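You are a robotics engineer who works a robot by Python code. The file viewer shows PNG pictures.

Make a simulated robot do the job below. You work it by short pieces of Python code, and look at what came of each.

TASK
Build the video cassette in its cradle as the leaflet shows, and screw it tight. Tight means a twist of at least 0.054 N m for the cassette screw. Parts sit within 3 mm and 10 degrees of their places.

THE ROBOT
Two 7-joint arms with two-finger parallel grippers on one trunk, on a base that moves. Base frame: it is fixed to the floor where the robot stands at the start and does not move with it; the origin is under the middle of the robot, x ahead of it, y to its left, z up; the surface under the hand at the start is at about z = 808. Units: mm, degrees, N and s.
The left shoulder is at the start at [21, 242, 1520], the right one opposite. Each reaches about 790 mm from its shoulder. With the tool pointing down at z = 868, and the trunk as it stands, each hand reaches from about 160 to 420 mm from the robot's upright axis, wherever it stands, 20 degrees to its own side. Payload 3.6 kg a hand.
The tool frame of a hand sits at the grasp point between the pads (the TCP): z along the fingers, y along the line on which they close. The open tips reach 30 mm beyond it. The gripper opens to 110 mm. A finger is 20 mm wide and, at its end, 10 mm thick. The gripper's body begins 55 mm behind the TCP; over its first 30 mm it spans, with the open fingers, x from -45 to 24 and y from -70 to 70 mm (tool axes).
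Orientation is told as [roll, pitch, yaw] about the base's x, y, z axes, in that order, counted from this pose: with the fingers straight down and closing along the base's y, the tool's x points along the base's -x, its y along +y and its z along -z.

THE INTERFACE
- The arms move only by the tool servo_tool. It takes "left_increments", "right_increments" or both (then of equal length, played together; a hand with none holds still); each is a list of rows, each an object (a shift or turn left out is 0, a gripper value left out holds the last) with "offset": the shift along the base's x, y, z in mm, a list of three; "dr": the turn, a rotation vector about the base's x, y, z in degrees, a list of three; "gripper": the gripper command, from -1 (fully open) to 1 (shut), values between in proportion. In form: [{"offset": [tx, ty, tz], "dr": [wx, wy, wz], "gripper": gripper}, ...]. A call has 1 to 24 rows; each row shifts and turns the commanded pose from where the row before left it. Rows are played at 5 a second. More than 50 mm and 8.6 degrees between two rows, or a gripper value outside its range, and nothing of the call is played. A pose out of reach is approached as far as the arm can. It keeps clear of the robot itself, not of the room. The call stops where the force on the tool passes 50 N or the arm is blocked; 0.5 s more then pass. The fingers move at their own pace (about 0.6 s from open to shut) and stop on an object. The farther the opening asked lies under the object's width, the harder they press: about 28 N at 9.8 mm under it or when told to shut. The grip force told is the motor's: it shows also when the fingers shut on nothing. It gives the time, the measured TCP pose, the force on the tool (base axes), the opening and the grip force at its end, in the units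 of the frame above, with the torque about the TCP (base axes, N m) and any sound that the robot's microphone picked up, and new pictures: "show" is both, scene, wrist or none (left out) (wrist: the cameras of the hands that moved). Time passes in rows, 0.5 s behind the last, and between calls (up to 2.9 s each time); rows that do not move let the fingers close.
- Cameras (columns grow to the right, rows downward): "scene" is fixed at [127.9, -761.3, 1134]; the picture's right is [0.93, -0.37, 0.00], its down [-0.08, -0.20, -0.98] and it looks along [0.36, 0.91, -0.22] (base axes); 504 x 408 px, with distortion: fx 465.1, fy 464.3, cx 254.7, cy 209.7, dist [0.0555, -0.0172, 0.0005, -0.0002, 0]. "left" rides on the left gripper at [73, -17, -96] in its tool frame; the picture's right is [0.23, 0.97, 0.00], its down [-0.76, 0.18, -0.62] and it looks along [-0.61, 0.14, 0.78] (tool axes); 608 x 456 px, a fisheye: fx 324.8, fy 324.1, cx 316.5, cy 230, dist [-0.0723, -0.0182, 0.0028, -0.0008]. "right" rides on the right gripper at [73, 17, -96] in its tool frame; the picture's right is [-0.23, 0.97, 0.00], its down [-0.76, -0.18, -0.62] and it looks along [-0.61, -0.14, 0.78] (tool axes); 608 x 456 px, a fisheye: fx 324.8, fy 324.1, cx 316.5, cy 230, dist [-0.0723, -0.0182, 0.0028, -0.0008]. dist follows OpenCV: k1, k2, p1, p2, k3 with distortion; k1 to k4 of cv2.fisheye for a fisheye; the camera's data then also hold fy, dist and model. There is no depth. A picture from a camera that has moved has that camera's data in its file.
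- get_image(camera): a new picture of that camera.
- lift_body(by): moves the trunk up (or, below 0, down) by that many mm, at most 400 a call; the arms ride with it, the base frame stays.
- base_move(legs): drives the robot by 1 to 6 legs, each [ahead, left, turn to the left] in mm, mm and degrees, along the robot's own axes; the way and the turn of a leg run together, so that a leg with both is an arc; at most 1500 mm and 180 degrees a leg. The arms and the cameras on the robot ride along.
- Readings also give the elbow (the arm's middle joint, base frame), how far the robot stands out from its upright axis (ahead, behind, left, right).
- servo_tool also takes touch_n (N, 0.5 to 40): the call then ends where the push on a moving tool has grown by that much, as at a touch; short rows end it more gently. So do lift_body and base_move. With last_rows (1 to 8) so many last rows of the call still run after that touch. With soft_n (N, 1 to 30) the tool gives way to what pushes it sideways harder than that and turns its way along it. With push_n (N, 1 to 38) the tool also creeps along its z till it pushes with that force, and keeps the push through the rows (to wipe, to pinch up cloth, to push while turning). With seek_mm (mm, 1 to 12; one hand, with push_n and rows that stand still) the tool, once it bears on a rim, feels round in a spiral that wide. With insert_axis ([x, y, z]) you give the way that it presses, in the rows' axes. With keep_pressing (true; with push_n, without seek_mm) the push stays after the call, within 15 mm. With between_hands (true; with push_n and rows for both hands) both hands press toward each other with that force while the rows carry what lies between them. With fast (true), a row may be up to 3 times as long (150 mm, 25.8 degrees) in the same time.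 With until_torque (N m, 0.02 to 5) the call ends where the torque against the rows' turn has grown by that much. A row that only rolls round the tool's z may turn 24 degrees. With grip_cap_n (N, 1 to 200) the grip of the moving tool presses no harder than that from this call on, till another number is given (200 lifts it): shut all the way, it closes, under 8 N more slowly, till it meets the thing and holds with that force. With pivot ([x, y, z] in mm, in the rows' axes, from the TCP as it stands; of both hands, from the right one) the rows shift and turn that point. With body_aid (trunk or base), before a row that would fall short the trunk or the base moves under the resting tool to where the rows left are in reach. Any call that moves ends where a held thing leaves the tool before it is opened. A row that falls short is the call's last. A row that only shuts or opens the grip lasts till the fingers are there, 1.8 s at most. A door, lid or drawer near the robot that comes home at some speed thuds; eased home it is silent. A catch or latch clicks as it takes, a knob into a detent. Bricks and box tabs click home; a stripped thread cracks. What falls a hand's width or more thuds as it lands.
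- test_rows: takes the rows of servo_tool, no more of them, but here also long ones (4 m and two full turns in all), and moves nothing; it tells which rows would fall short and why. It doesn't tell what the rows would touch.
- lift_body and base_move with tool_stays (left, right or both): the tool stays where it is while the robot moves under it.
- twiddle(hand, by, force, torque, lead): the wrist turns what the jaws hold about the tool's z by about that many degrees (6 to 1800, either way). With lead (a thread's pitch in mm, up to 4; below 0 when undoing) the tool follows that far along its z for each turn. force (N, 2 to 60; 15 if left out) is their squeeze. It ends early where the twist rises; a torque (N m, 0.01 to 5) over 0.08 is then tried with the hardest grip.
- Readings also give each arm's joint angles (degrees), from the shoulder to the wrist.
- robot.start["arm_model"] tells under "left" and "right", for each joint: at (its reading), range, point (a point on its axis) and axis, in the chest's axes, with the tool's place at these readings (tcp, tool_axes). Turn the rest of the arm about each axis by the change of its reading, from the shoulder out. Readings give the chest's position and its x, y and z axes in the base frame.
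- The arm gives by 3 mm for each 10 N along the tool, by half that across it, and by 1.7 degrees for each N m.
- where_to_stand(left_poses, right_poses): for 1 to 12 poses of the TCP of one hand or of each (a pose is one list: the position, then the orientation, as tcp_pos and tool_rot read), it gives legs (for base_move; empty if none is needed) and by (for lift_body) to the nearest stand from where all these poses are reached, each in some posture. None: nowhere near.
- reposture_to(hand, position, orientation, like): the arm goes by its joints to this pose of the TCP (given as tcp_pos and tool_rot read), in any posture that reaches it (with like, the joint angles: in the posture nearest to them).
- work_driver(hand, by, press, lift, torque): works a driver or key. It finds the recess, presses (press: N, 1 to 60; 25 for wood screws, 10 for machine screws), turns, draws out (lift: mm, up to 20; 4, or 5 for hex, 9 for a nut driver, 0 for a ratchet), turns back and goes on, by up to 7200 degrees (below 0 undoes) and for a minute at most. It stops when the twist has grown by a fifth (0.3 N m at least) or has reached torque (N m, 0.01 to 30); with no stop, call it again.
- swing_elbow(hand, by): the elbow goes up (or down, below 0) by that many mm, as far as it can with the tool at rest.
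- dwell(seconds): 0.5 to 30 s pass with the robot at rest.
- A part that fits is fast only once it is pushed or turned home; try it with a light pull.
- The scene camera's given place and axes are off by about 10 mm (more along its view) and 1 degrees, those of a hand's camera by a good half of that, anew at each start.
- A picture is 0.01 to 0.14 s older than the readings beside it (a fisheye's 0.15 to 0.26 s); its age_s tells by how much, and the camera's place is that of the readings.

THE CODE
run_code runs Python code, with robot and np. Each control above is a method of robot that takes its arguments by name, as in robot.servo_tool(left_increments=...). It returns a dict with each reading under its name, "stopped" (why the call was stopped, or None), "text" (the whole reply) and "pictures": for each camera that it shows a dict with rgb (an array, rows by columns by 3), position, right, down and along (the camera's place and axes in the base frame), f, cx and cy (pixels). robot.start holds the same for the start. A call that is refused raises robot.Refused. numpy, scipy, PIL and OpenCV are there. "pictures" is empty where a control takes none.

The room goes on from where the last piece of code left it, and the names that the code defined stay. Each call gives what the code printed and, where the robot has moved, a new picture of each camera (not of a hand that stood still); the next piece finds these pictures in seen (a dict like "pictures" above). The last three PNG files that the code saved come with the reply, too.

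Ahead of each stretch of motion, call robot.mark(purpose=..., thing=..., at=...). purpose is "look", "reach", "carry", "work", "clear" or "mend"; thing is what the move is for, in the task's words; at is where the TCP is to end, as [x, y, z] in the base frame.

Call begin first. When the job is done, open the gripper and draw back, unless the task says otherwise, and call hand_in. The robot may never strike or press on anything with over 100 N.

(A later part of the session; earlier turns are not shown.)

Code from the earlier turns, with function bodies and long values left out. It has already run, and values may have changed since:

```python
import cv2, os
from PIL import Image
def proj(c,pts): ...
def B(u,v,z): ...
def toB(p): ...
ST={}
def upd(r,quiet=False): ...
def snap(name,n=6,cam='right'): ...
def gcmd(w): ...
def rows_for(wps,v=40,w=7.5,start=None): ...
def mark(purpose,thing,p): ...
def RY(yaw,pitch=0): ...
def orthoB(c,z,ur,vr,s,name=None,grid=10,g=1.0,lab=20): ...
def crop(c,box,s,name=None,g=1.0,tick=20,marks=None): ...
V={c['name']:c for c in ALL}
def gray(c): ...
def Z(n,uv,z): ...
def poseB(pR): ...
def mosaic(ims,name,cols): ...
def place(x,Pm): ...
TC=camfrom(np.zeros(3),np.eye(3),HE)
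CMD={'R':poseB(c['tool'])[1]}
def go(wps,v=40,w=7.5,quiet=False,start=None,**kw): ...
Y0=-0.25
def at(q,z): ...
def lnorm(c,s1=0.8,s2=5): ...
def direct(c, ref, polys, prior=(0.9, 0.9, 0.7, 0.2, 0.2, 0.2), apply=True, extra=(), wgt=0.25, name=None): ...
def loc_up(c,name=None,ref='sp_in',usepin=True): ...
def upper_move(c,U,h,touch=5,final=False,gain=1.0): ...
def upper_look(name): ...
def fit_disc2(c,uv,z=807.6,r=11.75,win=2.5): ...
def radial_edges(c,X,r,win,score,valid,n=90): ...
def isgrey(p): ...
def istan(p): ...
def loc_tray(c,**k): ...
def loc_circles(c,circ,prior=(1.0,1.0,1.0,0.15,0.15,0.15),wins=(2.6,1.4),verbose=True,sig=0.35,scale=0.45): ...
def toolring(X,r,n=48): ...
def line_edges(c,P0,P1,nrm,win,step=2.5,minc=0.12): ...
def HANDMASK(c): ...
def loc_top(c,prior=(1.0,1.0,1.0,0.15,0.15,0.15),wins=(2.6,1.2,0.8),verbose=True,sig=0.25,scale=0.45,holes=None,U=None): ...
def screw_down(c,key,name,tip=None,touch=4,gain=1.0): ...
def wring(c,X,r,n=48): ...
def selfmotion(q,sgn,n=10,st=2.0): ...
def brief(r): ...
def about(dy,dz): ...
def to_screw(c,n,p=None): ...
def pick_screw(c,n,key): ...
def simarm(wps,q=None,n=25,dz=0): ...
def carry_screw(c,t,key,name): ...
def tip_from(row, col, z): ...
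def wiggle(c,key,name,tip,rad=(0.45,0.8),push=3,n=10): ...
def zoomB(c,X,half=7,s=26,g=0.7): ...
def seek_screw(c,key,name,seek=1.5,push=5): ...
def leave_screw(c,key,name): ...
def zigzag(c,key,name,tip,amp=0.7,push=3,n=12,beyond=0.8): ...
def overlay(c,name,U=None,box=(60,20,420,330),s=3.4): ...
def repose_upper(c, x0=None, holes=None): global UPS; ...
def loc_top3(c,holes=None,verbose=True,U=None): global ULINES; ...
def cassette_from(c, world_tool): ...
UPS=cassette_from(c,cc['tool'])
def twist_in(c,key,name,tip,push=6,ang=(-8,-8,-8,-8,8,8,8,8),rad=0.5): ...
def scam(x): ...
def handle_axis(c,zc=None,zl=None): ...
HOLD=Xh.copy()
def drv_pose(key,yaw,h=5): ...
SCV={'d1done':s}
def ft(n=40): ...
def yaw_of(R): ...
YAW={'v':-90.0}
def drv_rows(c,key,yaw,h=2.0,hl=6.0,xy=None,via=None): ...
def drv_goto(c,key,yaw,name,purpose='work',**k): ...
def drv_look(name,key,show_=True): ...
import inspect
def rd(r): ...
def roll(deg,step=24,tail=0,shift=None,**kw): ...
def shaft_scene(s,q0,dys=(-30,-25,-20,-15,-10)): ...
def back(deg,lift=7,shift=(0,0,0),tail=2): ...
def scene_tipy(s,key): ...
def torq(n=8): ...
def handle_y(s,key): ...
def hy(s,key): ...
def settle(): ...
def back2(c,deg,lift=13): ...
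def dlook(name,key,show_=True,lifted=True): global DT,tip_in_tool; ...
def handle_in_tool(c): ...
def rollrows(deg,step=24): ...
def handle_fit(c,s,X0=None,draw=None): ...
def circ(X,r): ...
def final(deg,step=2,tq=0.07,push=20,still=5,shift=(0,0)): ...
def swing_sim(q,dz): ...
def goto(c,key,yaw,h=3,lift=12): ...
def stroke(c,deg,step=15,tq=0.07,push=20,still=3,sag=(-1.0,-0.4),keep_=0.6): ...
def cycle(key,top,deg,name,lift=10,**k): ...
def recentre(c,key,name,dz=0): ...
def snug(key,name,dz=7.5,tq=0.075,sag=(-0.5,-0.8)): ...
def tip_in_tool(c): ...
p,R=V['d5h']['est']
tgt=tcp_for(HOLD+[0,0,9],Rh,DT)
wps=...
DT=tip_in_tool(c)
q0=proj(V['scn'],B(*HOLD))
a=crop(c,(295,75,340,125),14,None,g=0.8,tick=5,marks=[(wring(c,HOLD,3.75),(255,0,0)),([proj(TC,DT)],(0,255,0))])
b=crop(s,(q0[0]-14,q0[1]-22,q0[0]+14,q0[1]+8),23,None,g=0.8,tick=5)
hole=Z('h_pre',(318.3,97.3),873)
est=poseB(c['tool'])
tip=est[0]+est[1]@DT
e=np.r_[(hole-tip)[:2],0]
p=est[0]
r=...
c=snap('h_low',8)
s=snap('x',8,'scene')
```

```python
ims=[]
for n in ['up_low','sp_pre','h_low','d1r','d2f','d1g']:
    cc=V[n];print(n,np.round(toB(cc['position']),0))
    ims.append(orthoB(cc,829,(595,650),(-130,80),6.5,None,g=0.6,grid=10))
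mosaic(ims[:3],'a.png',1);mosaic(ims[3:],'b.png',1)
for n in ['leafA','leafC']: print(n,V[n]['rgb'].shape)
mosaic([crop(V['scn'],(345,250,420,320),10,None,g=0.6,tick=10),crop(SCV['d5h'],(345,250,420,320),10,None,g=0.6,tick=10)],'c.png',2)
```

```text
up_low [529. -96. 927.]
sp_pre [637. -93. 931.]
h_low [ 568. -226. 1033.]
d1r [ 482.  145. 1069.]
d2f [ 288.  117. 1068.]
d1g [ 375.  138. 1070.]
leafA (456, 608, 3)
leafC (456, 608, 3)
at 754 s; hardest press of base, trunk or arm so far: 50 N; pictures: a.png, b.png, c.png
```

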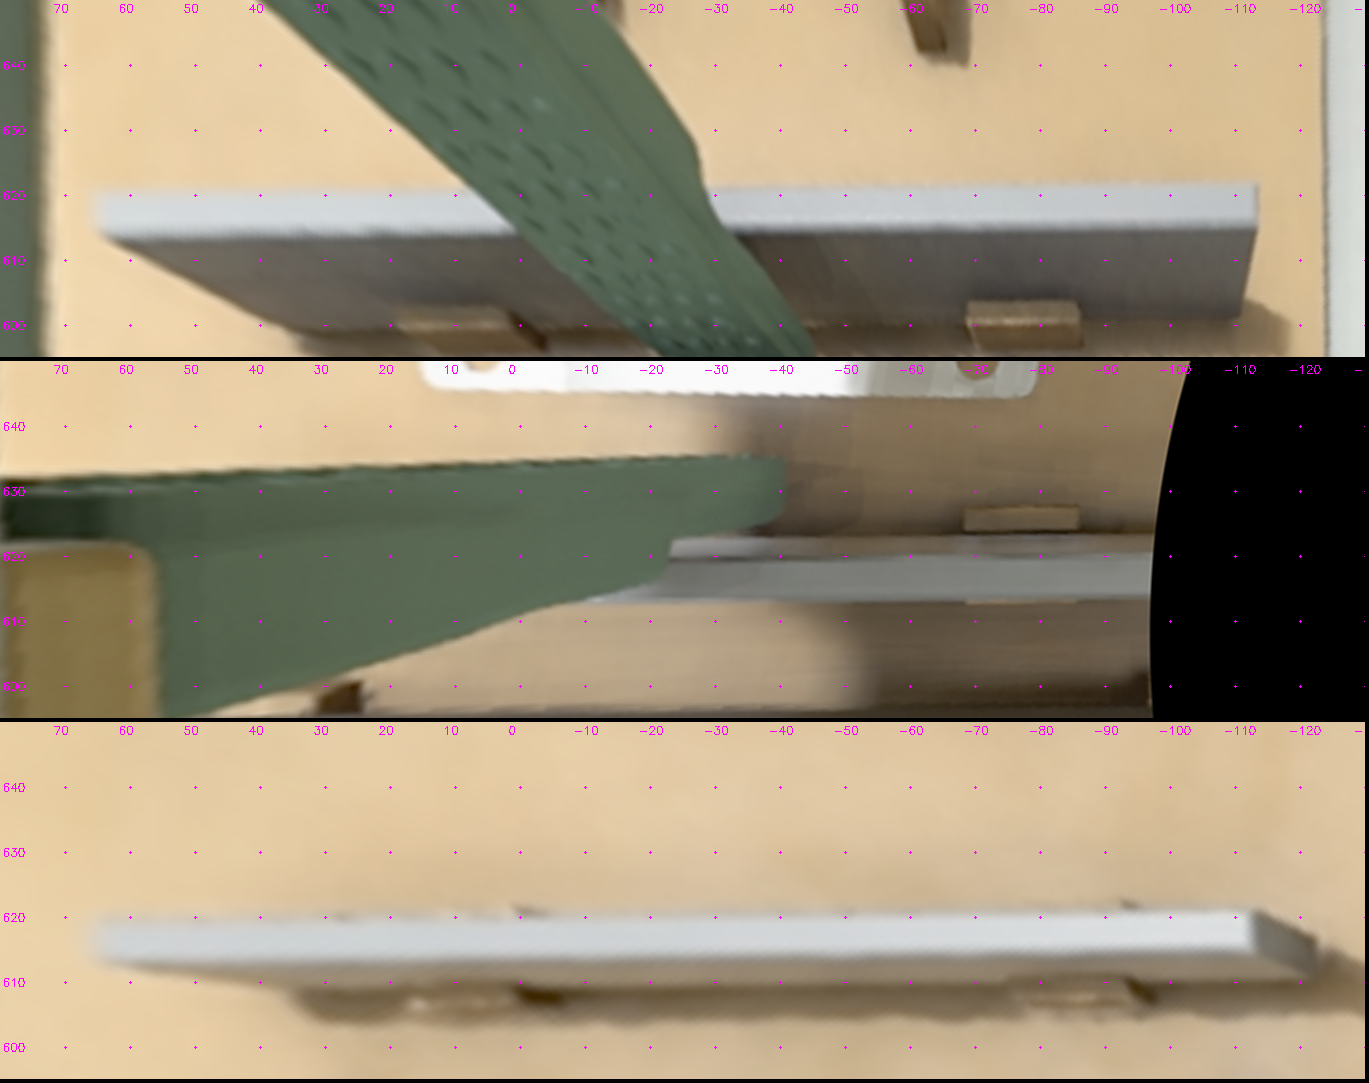

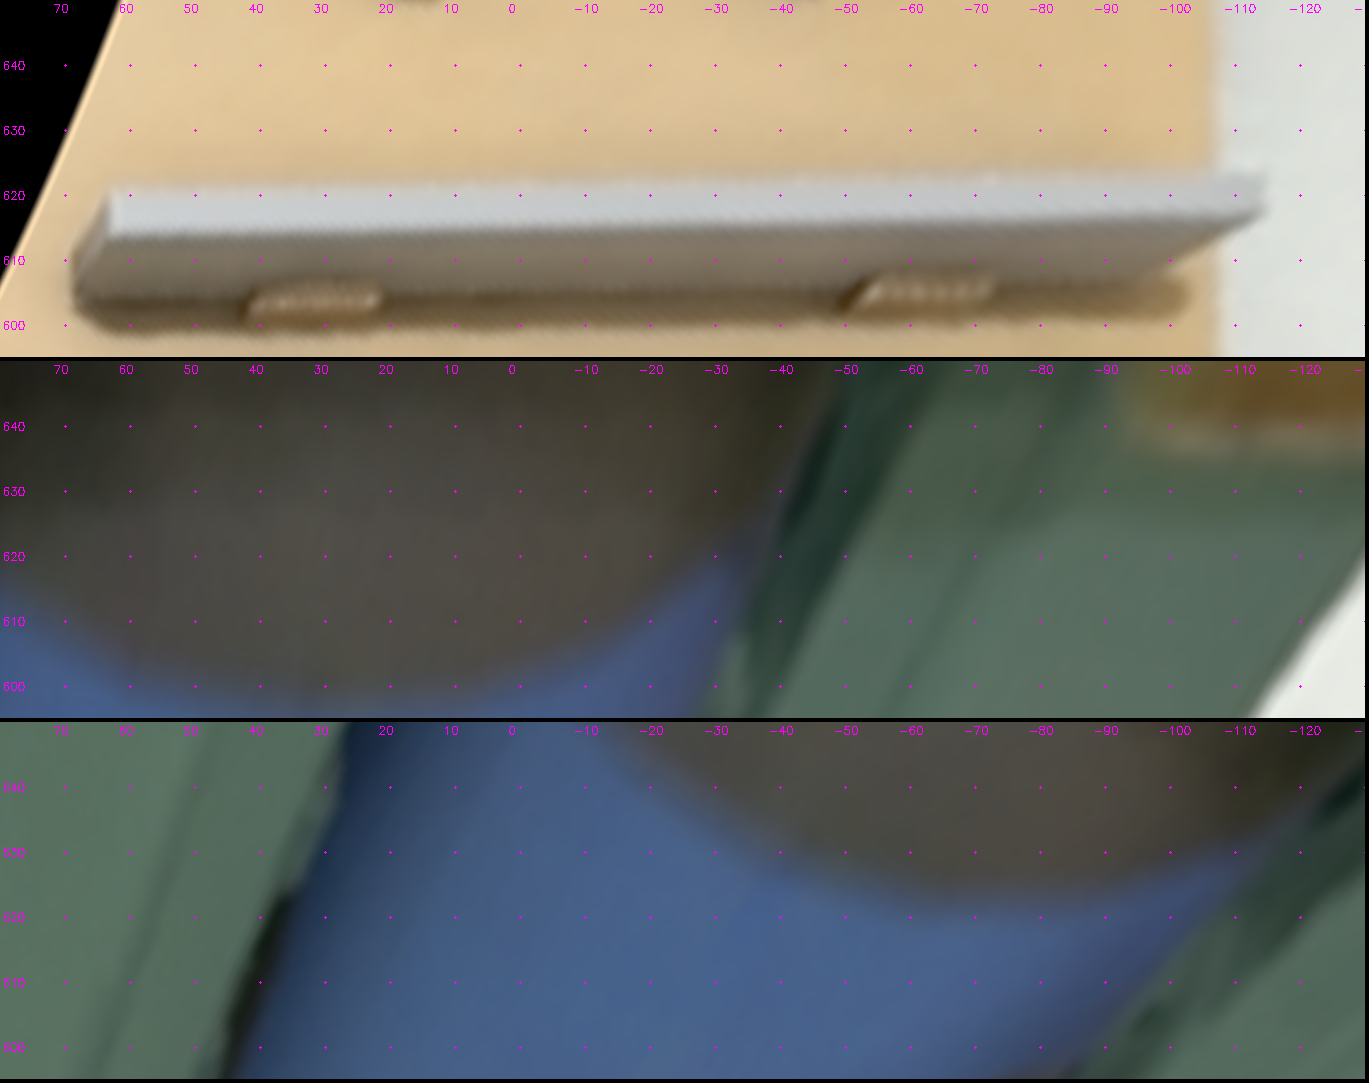

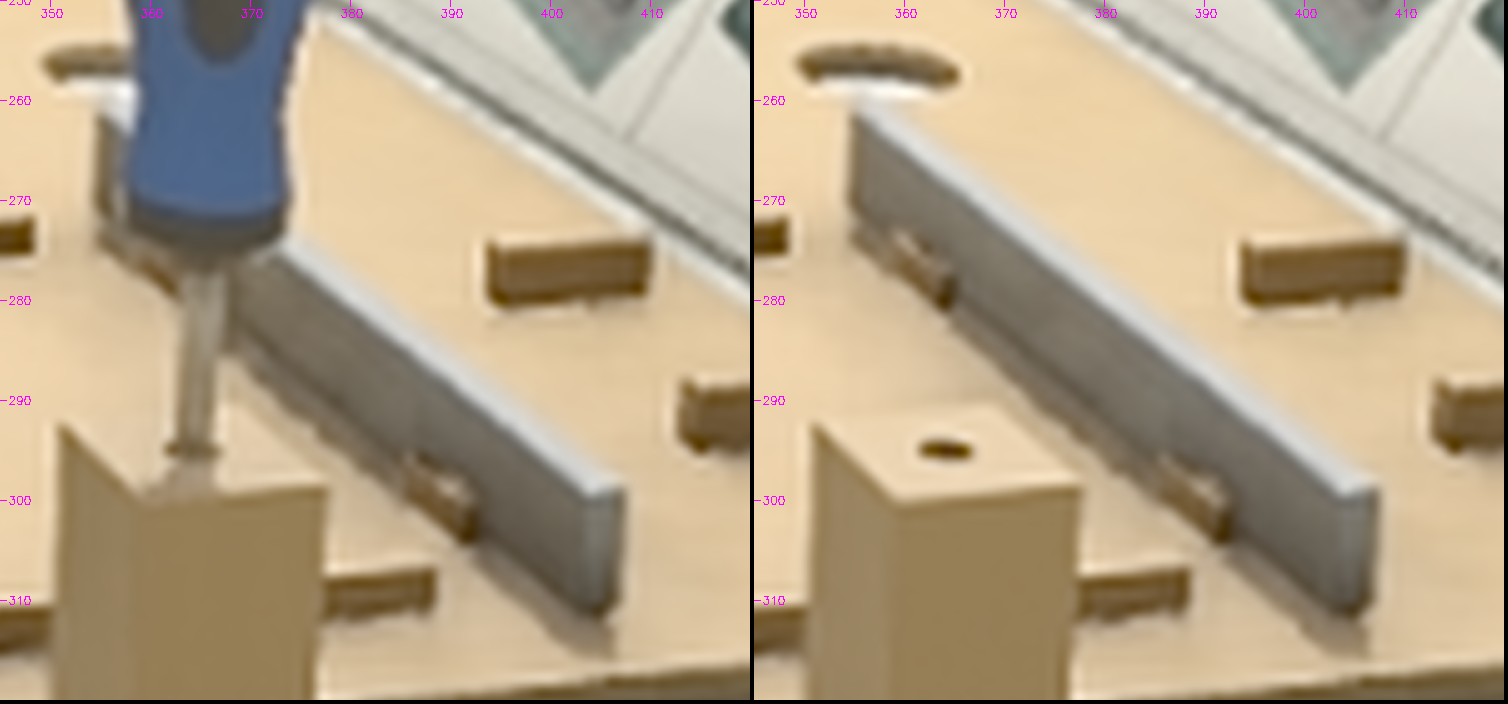

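```python
Image.fromarray(np.hstack([V['leafA']['rgb'],V['leafC']['rgb']])).save('a.png')
ims=[]
for n in ['d4ed','d2f','d3ed','d4eu']:
    cc=V[n];print(n,np.round(toB(cc['position']),0))
    ims.append(orthoB(cc,837.2,(320,365),(80,295),6.2,None,g=0.6,grid=10))
mosaic(ims,'b.png',1)
s=SCV['h_pre'];crop(s,(185,220,280,290),12,'c.png',g=0.6,tick=10);
```

```text
d4ed [ 284.  268. 1068.]
d2f [ 288.  117. 1068.]
d3ed [ 334.  252. 1064.]
d4eu [ 351.  338. 1076.]
at 754 s; hardest press of base, trunk or arm so far: 50 N; pictures: a.png, b.png, c.png
```

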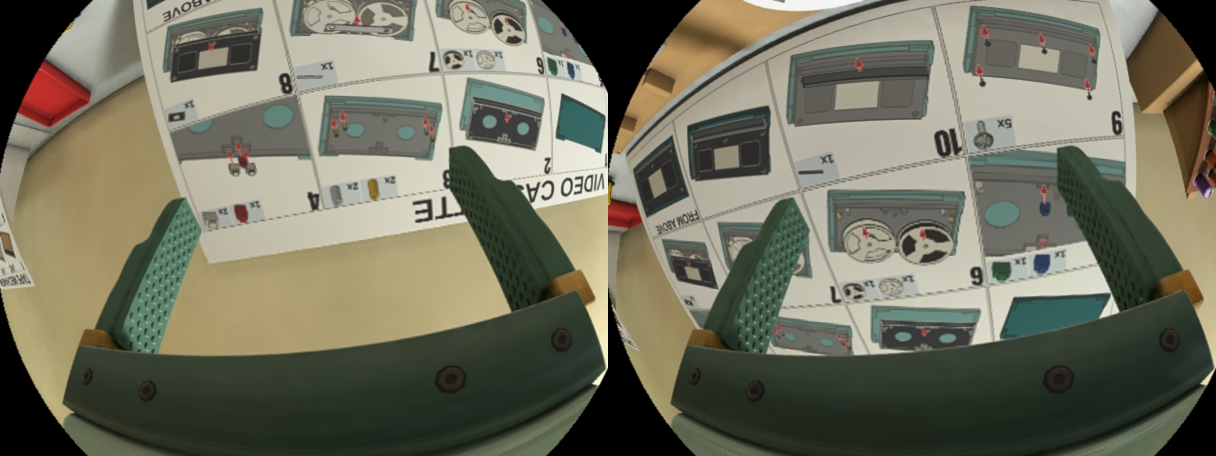

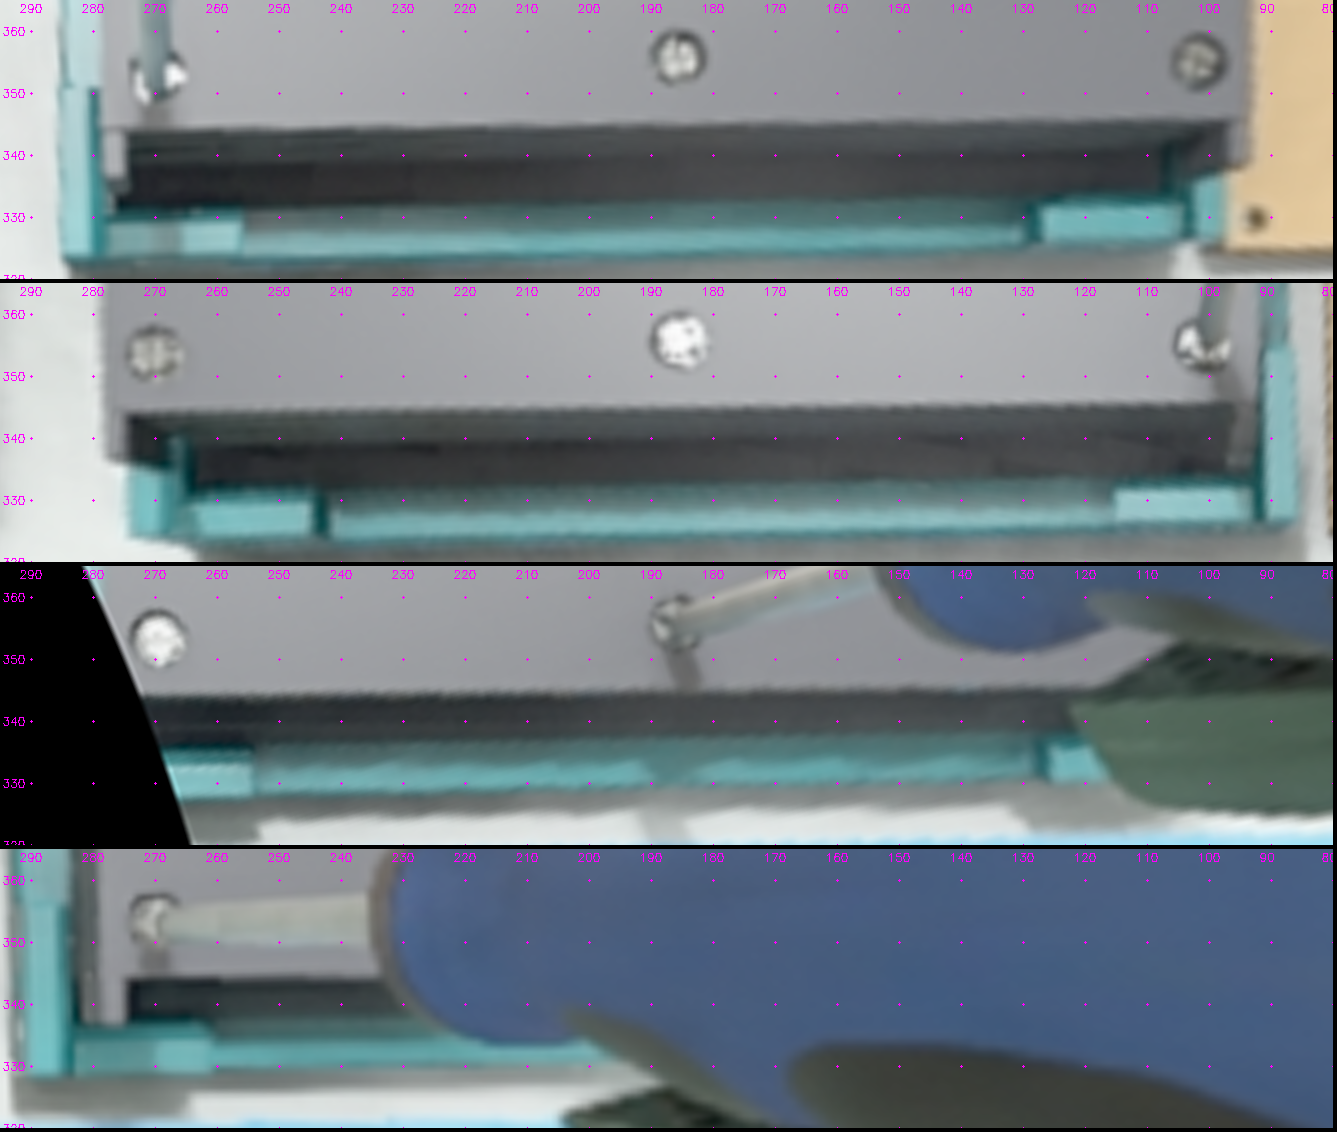

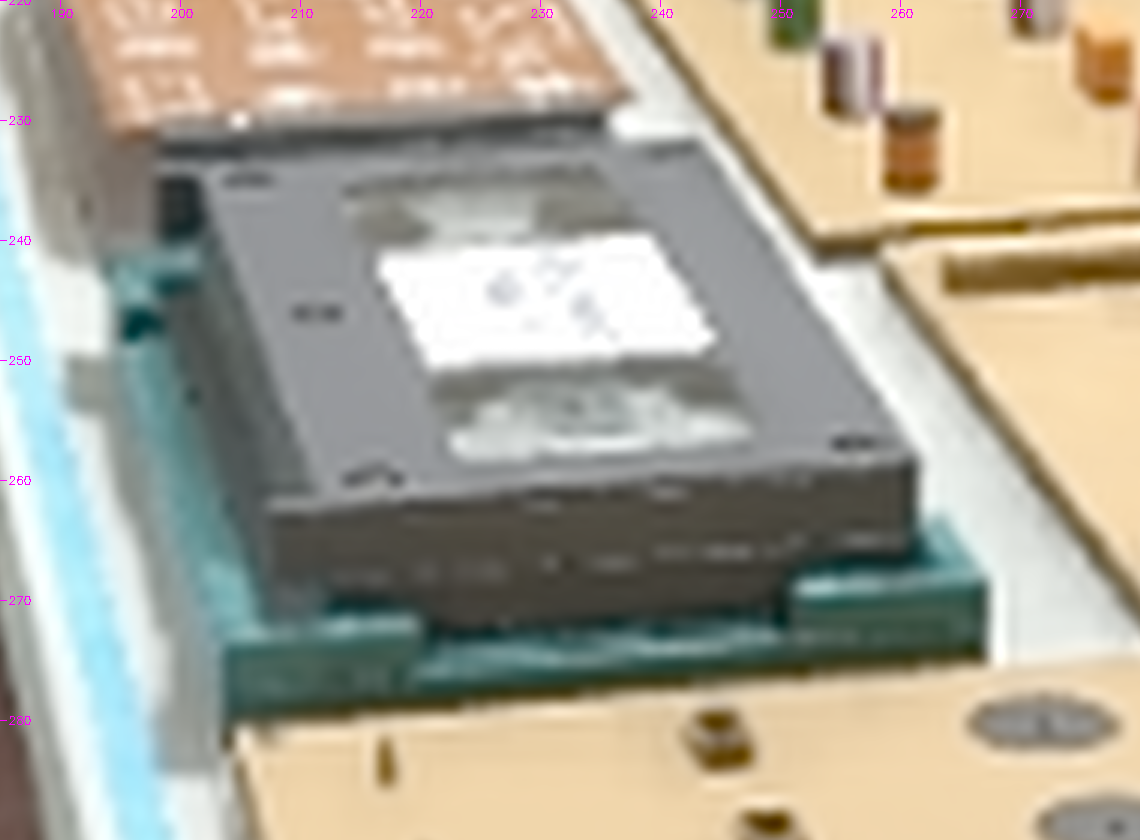

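```python
im=Image.fromarray(V['leafC']['rgb']).rotate(180)
W,H=im.size
def cr(box,s): 
    x0,y0,x1,y1=box;return np.array(im.crop((W-x1,H-y1,W-x0,H-y0)).resize((int((x1-x0)*s),int((y1-y0)*s)),Image.LANCZOS))
a=cr((170,25,345,140),8);a=(255*(a/255.)**0.7).astype(np.uint8);Image.fromarray(a).save('a.png')
b=cr((10,90,180,225),8);b=(255*(b/255.)**0.55).astype(np.uint8);Image.fromarray(b).save('b.png')
crop(V['scn'],(370,200,504,300),10,'c.png',g=0.7,tick=20);
```

```text
at 754 s; hardest press of base, trunk or arm so far: 50 N; pictures: a.png, b.png, c.png
```

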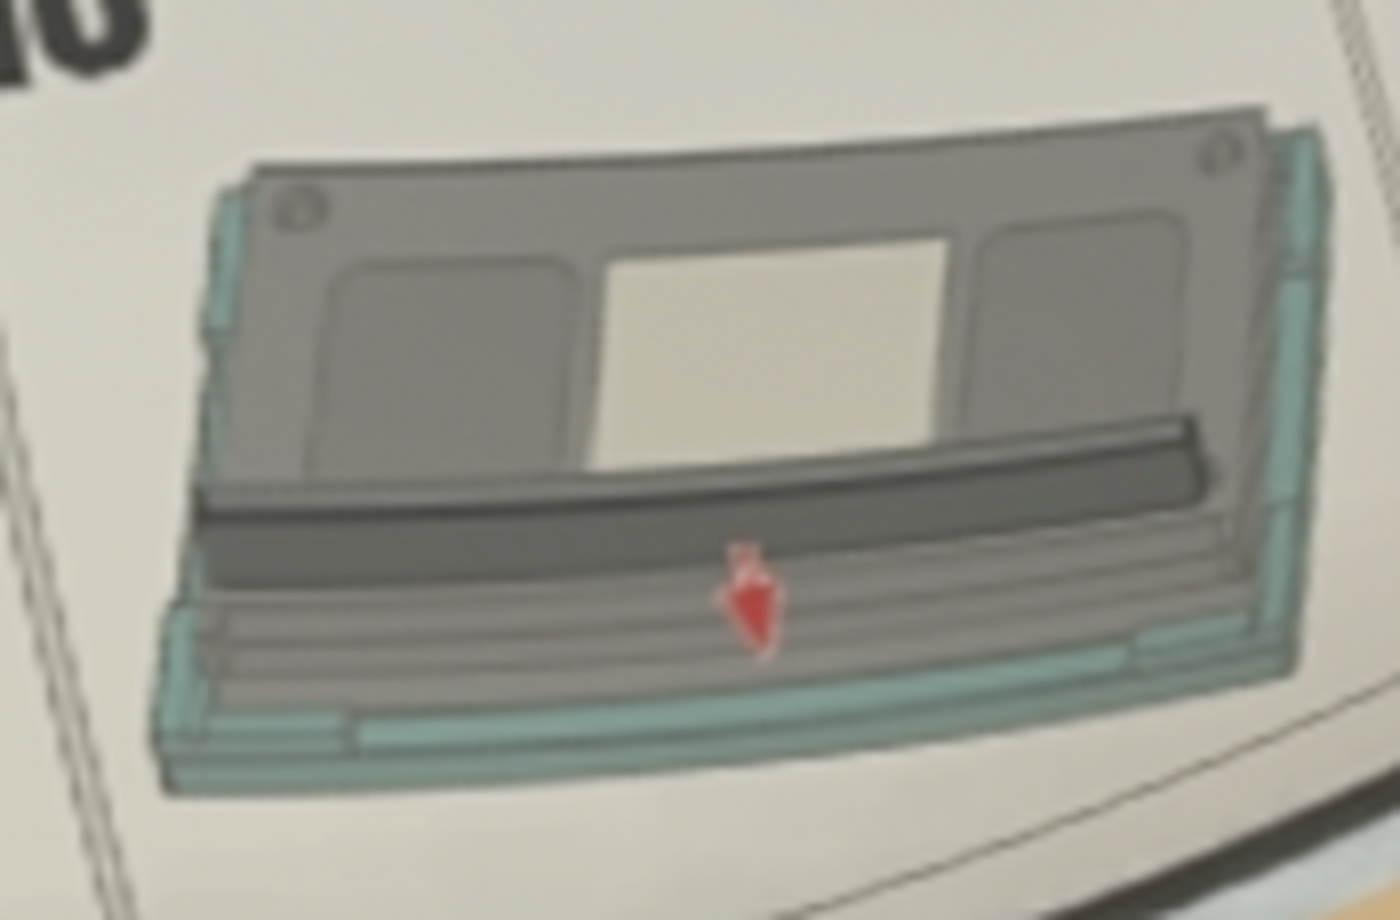

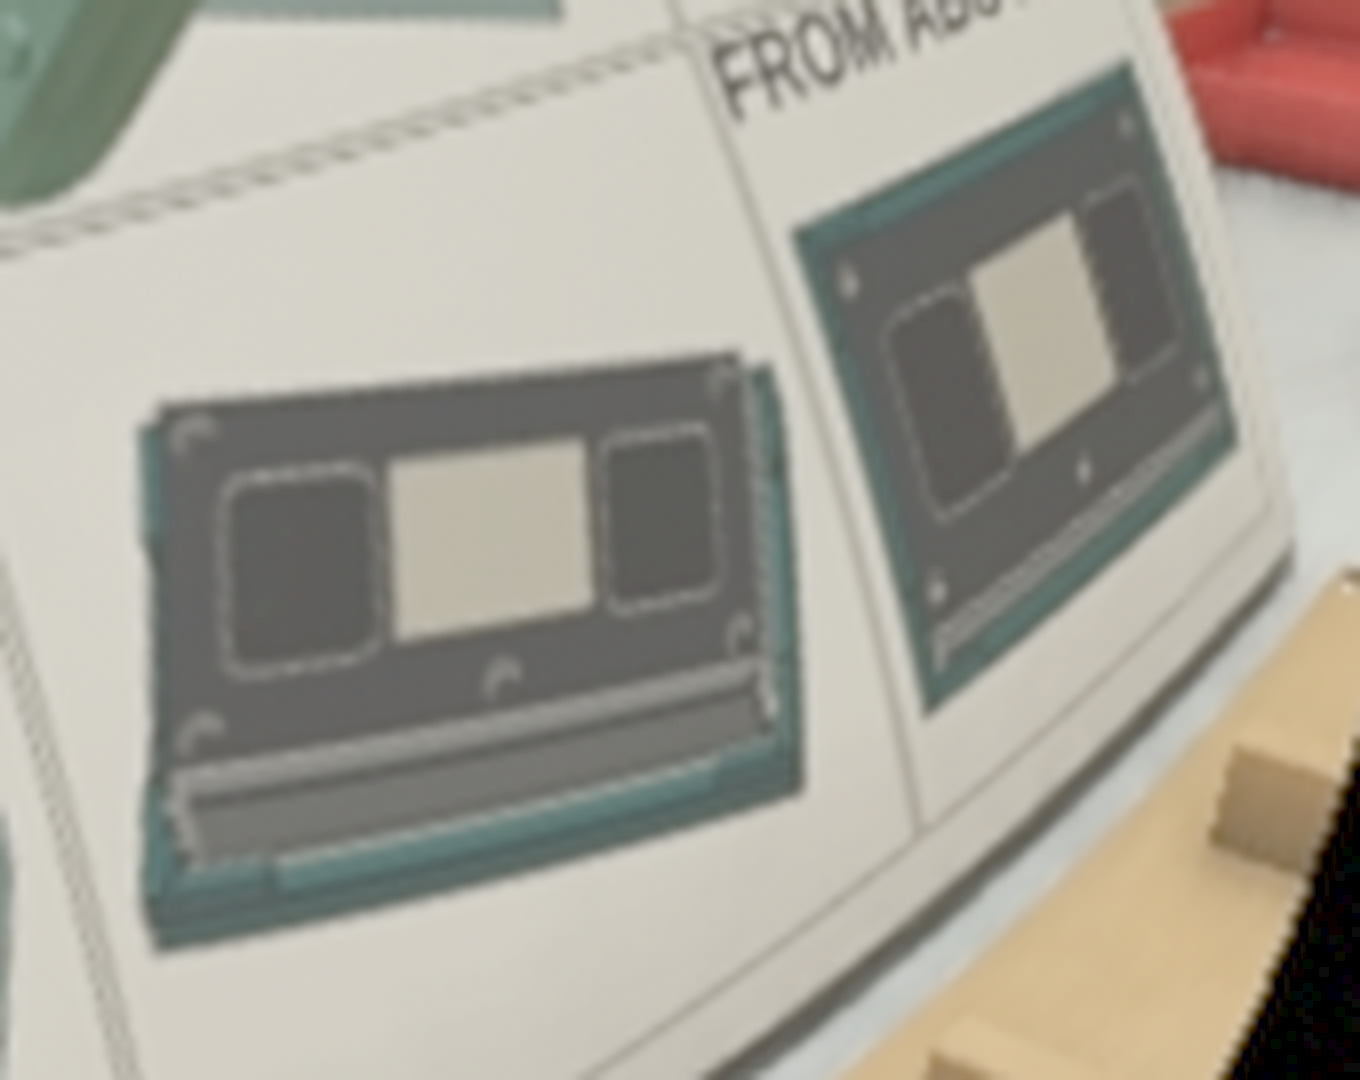

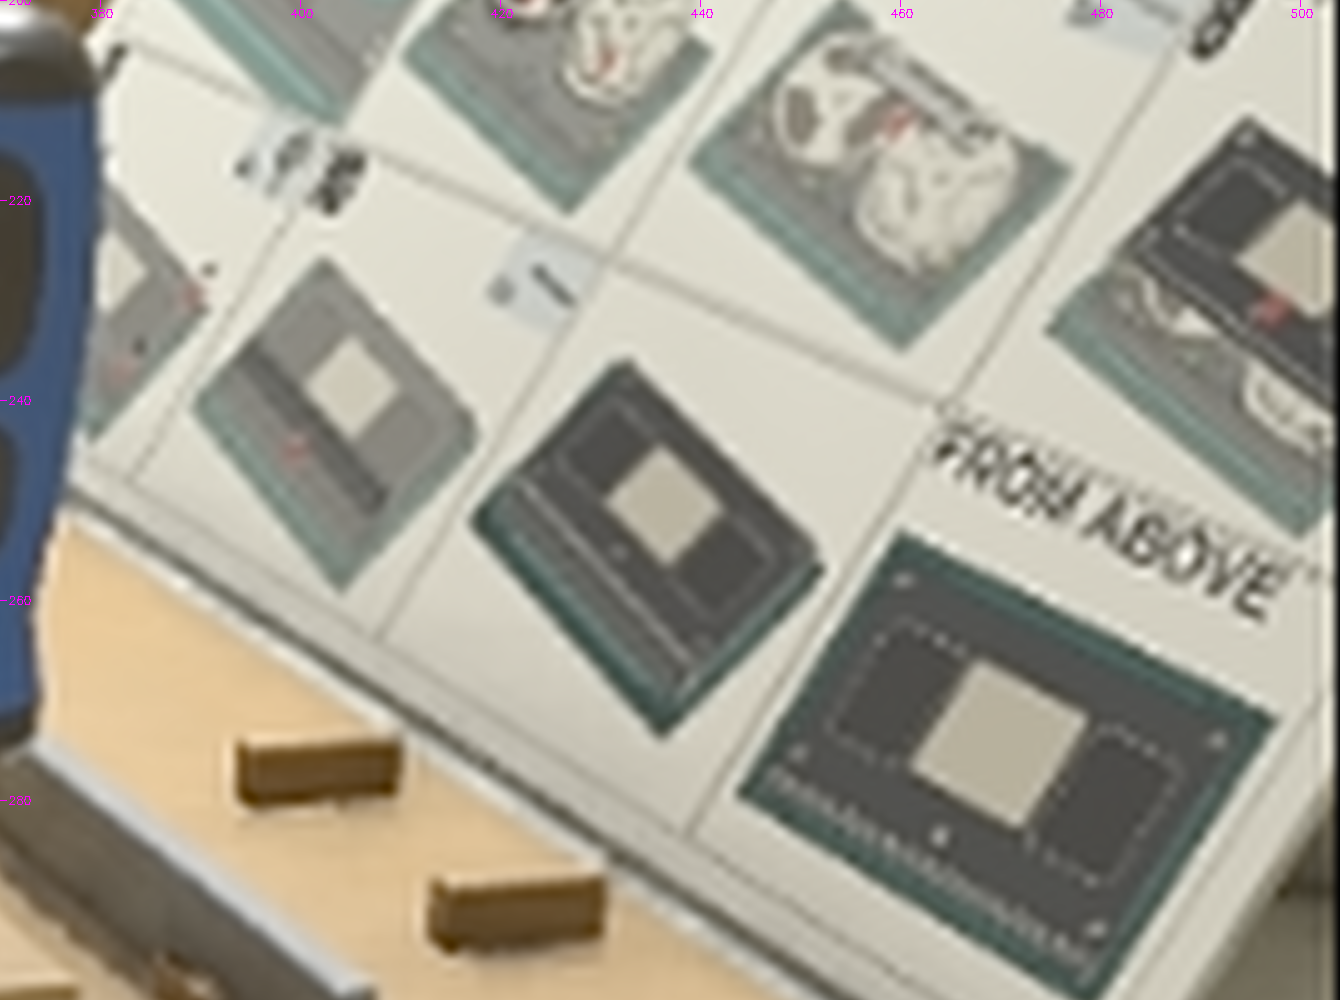

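```python
est=poseB(V['h_low']['tool']);p,R=est;CMD['R']=R
DOOR=np.array([617.0,-24.8,830.1]);Rd=RY(90.45)
G=np.array([617.2,-45,853.1])
pl=np.r_[place(UPS,np.array([-52.4,-20.2,0]))[:2],867.5];print(pl)
for dz in (0,-60,-100):
    print('dz',dz);simarm([(p+[0,0,90],R),(G+[0,0,30],Rd),(G,Rd),(G+[0,0,30],Rd),(pl+[0,0,20],Rd),(pl,Rd)],dz=dz)
print(robot.test_rows(right_increments=rows_for([dict(p=p+[0,0,90]),dict(p=G+[0,0,30],R=Rd),dict(p=G),dict(p=G+[0,0,30]),dict(p=pl+[0,0,20]),dict(p=pl)],v=400,w=90,start=(p,R)))['text'])
cl=snap('L',6,'left');Image.fromarray(cl['rgb']).save('a.png')
```

```text
[341.325 165.27  867.5  ]
dz 0
[ 517. -182. 1042.] q [   9.   84.  -64.   79.  106.  -41. -126.] elbow(chest) [  42. -549.  -54.]
[617. -45. 883.] q [  71.  -34.  -29. -139.  129.  -52. -194.] elbow(chest) [266. -57. -57.]
[617. -45. 853.] q [ 14707.   4727. -18630.  -1369.   8302.  15581. -36428.] elbow(chest) [-135. -489. -115.]
[617. -45. 883.] q [ 11356.  10477. -15709.  -9933.  11103.  10007. -32841.] elbow(chest) [ -27. -447.  232.]
[341. 165. 888.] q [ 11223.  10428. -15669.  -9993.  11161.  10052. -32978.] elbow(chest) [ 278. -182. -167.]
[341. 165. 868.] q [ 11219.  10429. -15670.  -9999.  11160.  10054. -32978.] elbow(chest) [ 267. -186. -183.]
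dz -60
[ 517. -182. 1042.] q [  10.   94.  -63.   90.  109.  -43. -124.] elbow(chest) [  33. -555.    1.]
[617. -45. 883.] q [ 30.  46. -59.  41.  93. -58. -62.] elbow(chest) [ 148. -450. -195.]
[617. -45. 853.] q [ 34.  34. -56.  15.  96. -55. -80.] elbow(chest) [ 185. -397. -215.]
[617. -45. 883.] q [ 30.  46. -59.  41.  93. -58. -62.] elbow(chest) [ 148. -450. -195.]
[341. 165. 888.] q [ 11.  44. -71. 103.  47. -77.  21.] elbow(chest) [  73. -439. -237.]
[341. 165. 868.] q [ 10.  42. -72.  98.  45. -73.  19.] elbow(chest) [  73. -430. -244.]
dz -100
[ 517. -182. 1042.] q [  10.  101.  -62.   95.  113.  -44. -124.] elbow(chest) [  27. -553.   36.]
[617. -45. 883.] q [ 27.  54. -56.  56.  90. -64. -52.] elbow(chest) [ 125. -481. -172.]
[617. -45. 853.] q [ 28.  48. -55.  45.  90. -61. -59.] elbow(chest) [ 139. -458. -192.]
[617. -45. 883.] q [ 27.  54. -56.  56.  90. -64. -52.] elbow(chest) [ 125. -481. -172.]
[341. 165. 888.] q [  9.  47. -68. 112.  51. -85.  24.] elbow(chest) [  68. -452. -227.]
[341. 165. 868.] q [  9.  45. -68. 108.  49. -82.  22.] elbow(chest) [  67. -445. -233.]
right hand would fall short: row 2, 3, 4 (row 2: the arm is stretched; short by 33.0 mm and 9.0 degrees; another posture of the arm reaches the last pose; with body_aid the robot looks for a place from which the rows are in reach)
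at 754 s; hardest press of base, trunk or arm so far: 50 N; pictures: scene, a.png
```

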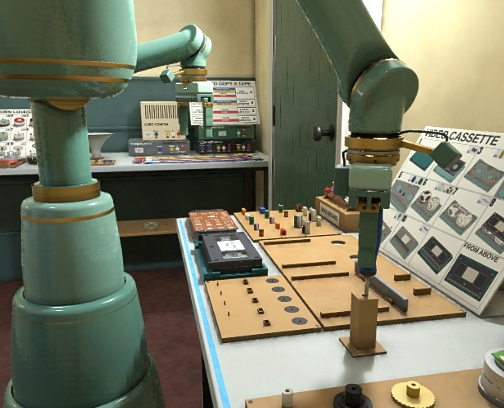

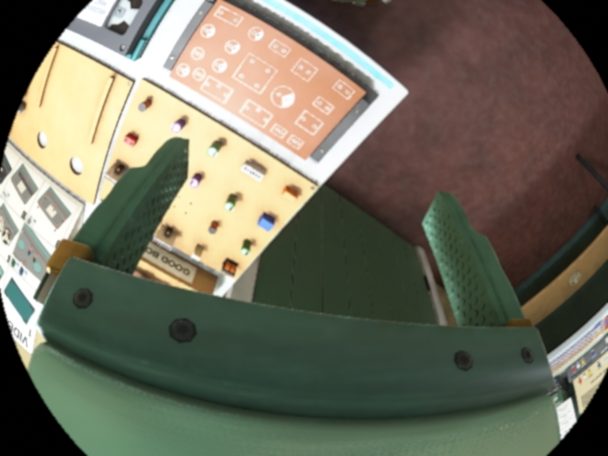

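```python
pu=p+[0,0,95];H=np.r_[G[:2],1000]
mark('clear','screwdriver',pu)
r=go([dict(p=p,g=gcmd(46),n=2),dict(p=p+[0,0,12],n=1),dict(p=p+[0,0,80],v=35),dict(p=pu,n=1)],start=(p,R))
mark('reach','door',np.r_[G[:2],895])
d=H-pu
r=go([dict(p=pu+np.r_[d[:2]*0.35,2],R=RY(131),g=gcmd(28),v=25),dict(p=H,R=Rd,v=25)],start=(pu,R))
r=robot.lift_body(by=-105);upd(r);settle()
c=snap('dr_pre',10);s=snap('x',8,'scene');SCV['dr_pre']=s
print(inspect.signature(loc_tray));print(np.round(poseB(c['tool'])[0],1))
orthoB(c,830.1,(595,640),(-130,20),9,'a.png',g=0.7,grid=5);
```

```text
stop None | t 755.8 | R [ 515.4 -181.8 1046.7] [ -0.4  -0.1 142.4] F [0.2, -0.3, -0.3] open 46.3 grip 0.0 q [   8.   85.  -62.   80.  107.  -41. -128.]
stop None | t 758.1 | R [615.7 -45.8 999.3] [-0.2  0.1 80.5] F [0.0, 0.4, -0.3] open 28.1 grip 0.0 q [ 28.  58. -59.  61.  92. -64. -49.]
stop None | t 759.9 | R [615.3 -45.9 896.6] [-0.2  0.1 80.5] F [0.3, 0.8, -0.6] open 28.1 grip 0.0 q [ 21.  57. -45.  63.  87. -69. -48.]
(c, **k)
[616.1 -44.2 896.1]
at 760 s; hardest press of base, trunk or arm so far: 50 N; pictures: scene, right, left, a.png
```

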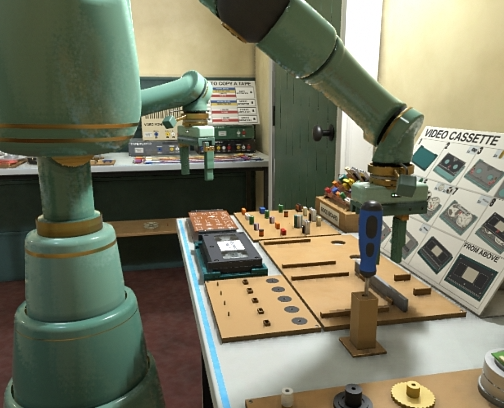

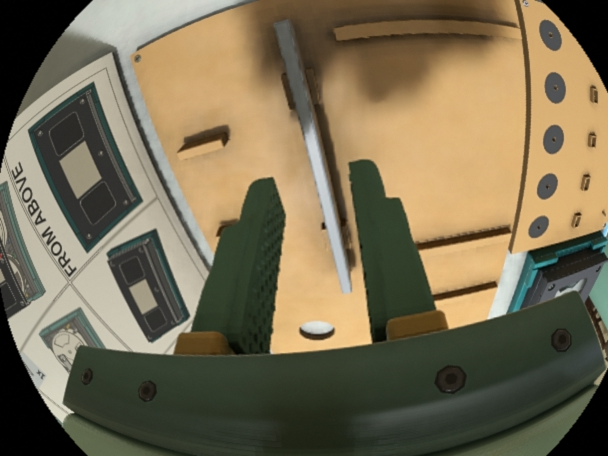

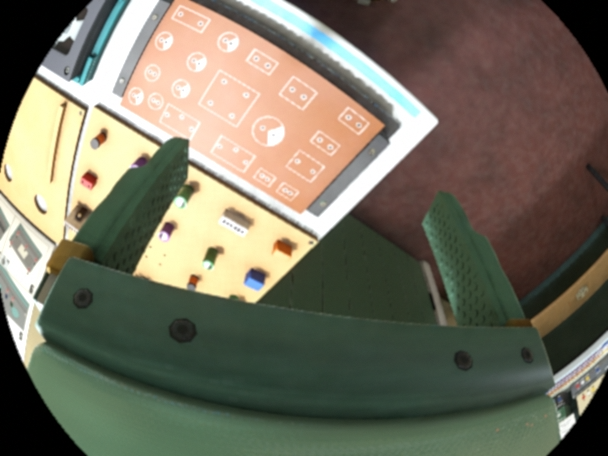

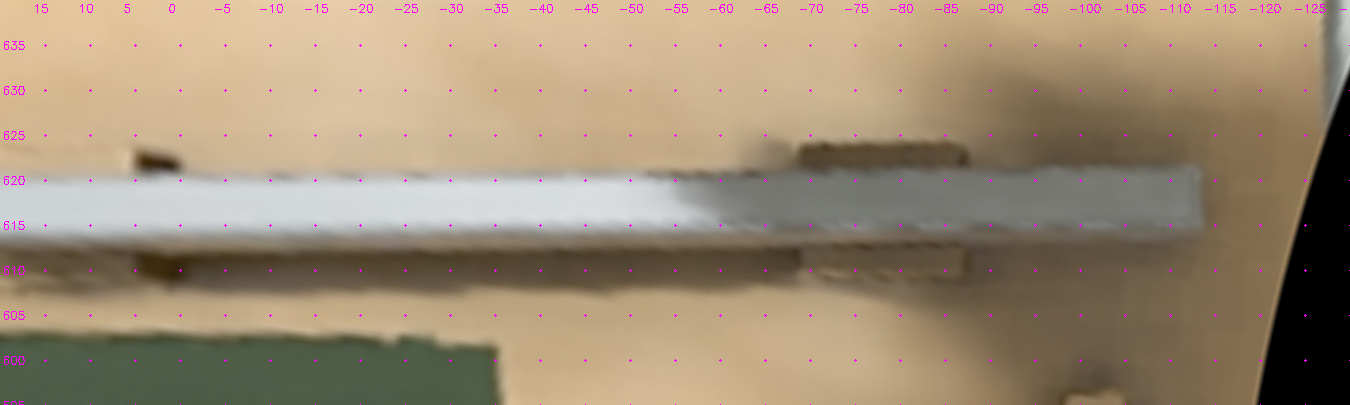

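```python
orthoB(c,830.1,(600,635),(-125,75),6.8,'a.png',g=0.7,grid=5);
im=crop(c,(20,70,200,350),4.5,None,g=0.55,tick=None) if False else None
a=np.rot90(cv2.resize(c['f32'][70:350,15:200],None,fx=5,fy=5,interpolation=cv2.INTER_LANCZOS4),-1);Image.fromarray(np.clip(255*(np.maximum(a,0)/255)**0.5,0,255).astype(np.uint8)).save('b.png')
```

```text
at 760 s; hardest press of base, trunk or arm so far: 50 N; pictures: a.png, b.png
```

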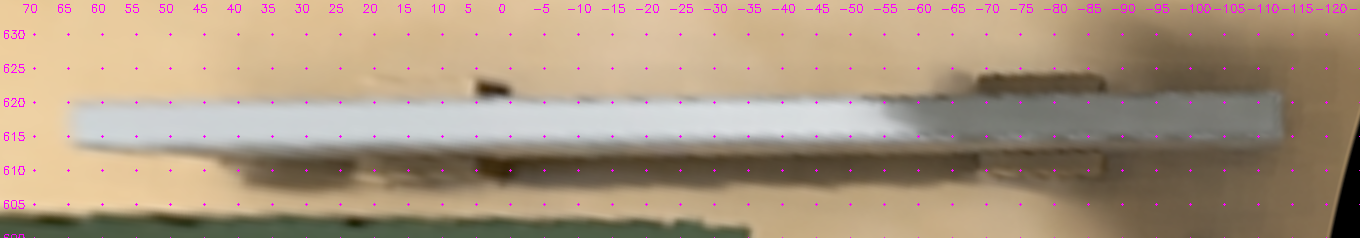

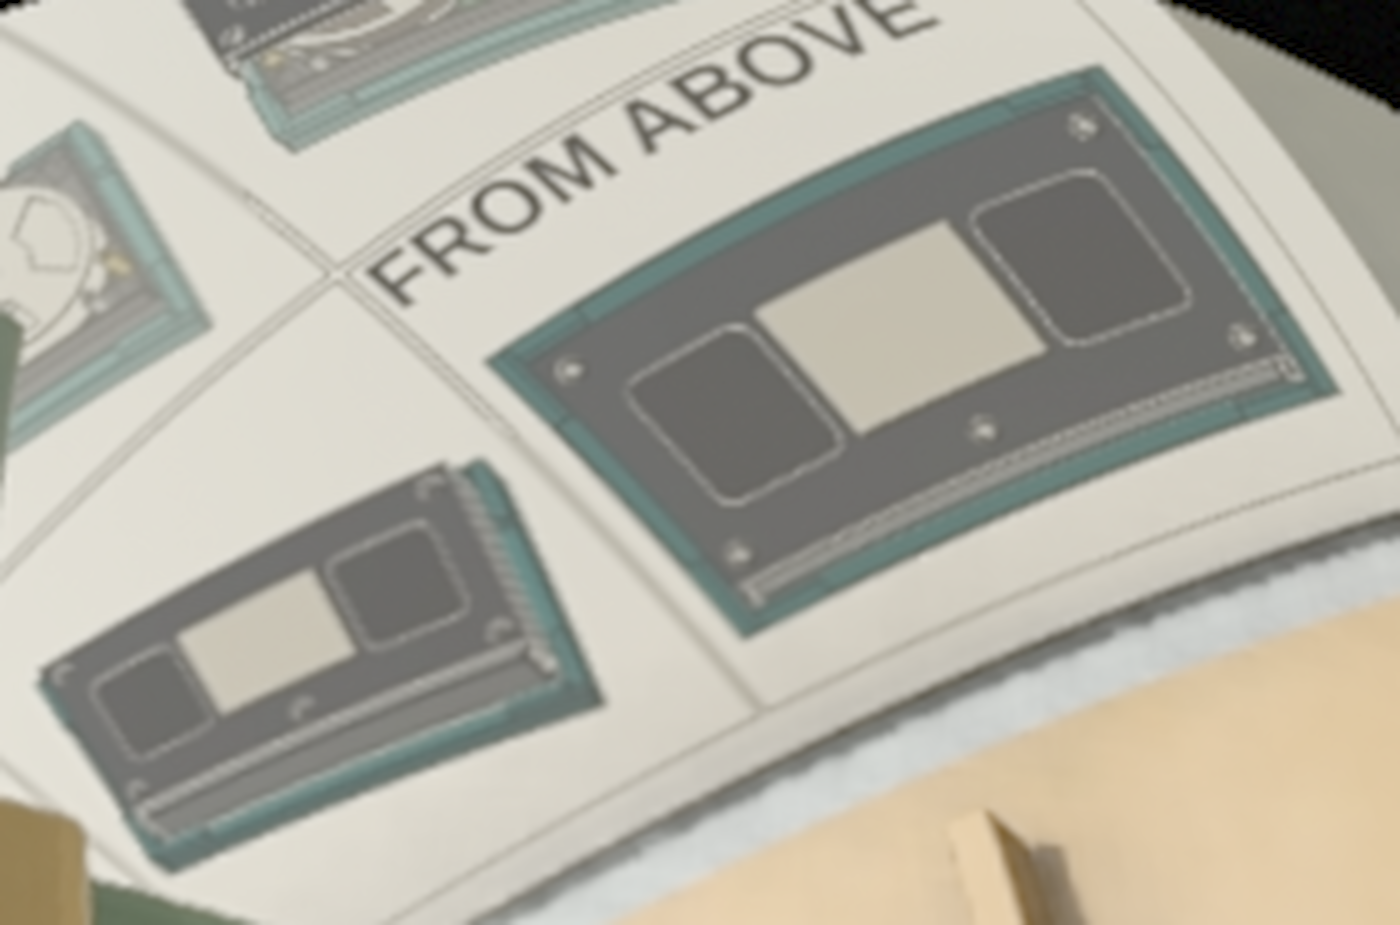

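```python
est=poseB(c['tool']);CMD['R']=est[1];Rd=RY(90.4)
G=np.array([617.55+Y0,-45,853.3])
mark('reach','door',G)
r=go([dict(p=G+[0,0,14],R=Rd,n=2),dict(p=G+[0,0,4],n=1),dict(p=G,n=1),dict(p=G,n=2)],start=est)
c=snap('dr_low',10);print(np.round(poseB(c['tool'])[0],1))
mosaic([orthoB(V[n],830.1,(600,635),(-125,75),6.8,None,g=0.7,grid=5) for n in ['dr_pre','dr_low']],'a.png',1)
```

```text
stop None | t 761.9 | R [616.  -46.7 851.9] [ 0.   0.  80.3] F [0.4, -0.4, -0.8] open 28.1 grip 0.2 q [ 23.  49. -45.  49.  85. -64. -58.]
[616.6 -44.6 851.9]
at 762 s; hardest press of base, trunk or arm so far: 50 N; pictures: scene, right, a.png
```

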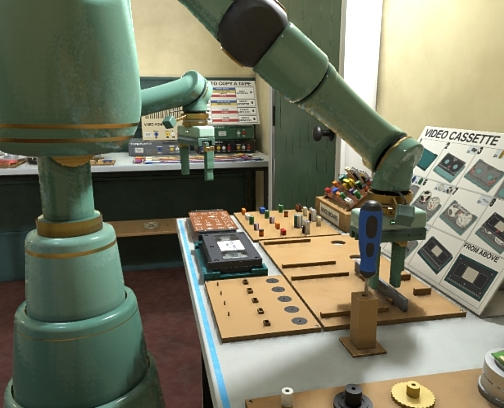

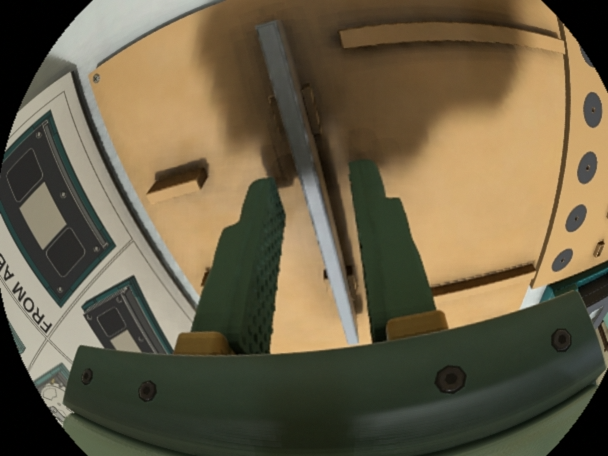

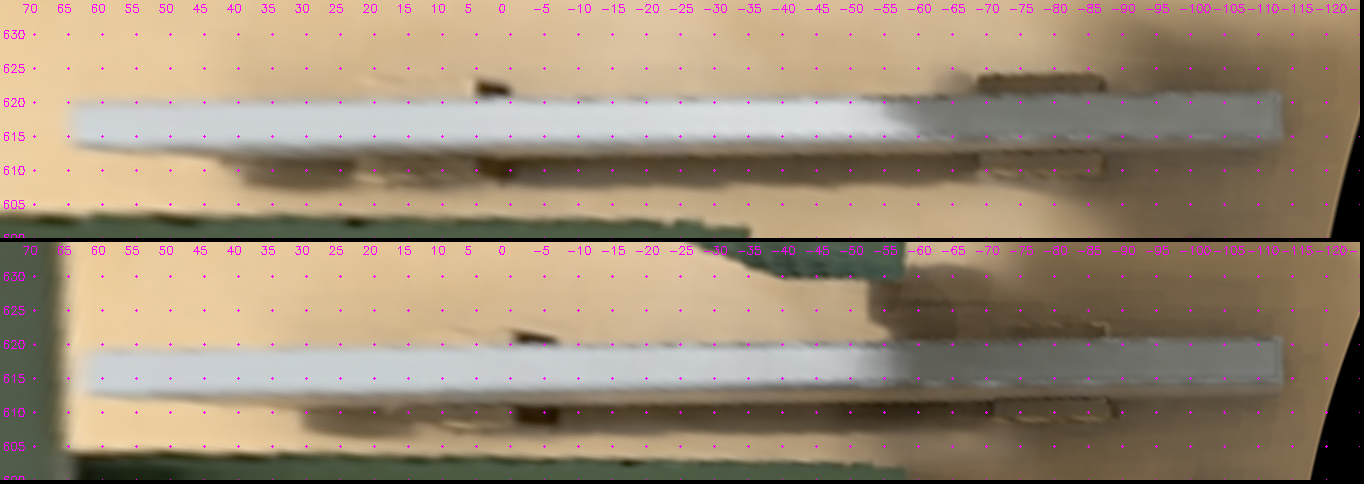

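```python
est=poseB(c['tool']);p=est[0]
mark('reach','door',p)
r=go([dict(p=p,g=1,n=4)],start=est,grip_cap_n=200)
cg=snap('dr_grip',8)
if 3<ST['right_opening']<9:
    mark('carry','door',p+[0,0,22])
    r=go([dict(p=p+[0,0,4],n=1),dict(p=p+[0,0,12],n=1),dict(p=p+[0,0,22],n=1),dict(p=p+[0,0,22],n=1)],start=est)
    c=snap('dr_up',10)
    mosaic([crop(V[n],(235,5,385,355),2.6,None,g=0.6,tick=20) for n in ['dr_low','dr_grip','dr_up']],'a.png',3)
```

```text
stop None | t 763.0 | R [616.4 -46.7 851.5] [ 0.   0.  80.3] F [-0.2, 0.4, -0.5] open 5.9 grip 27.7 q [ 23.  48. -45.  49.  85. -64. -58.]
stop None | t 764.1 | R [616.4 -47.2 875. ] [ 0.   0.  80.3] F [-0.4, 0.6, 0.0] open 5.9 grip 27.7 q [ 22.  53. -45.  57.  86. -67. -52.]
at 764 s; hardest press of base, trunk or arm so far: 50 N; pictures: scene, right, a.png
```

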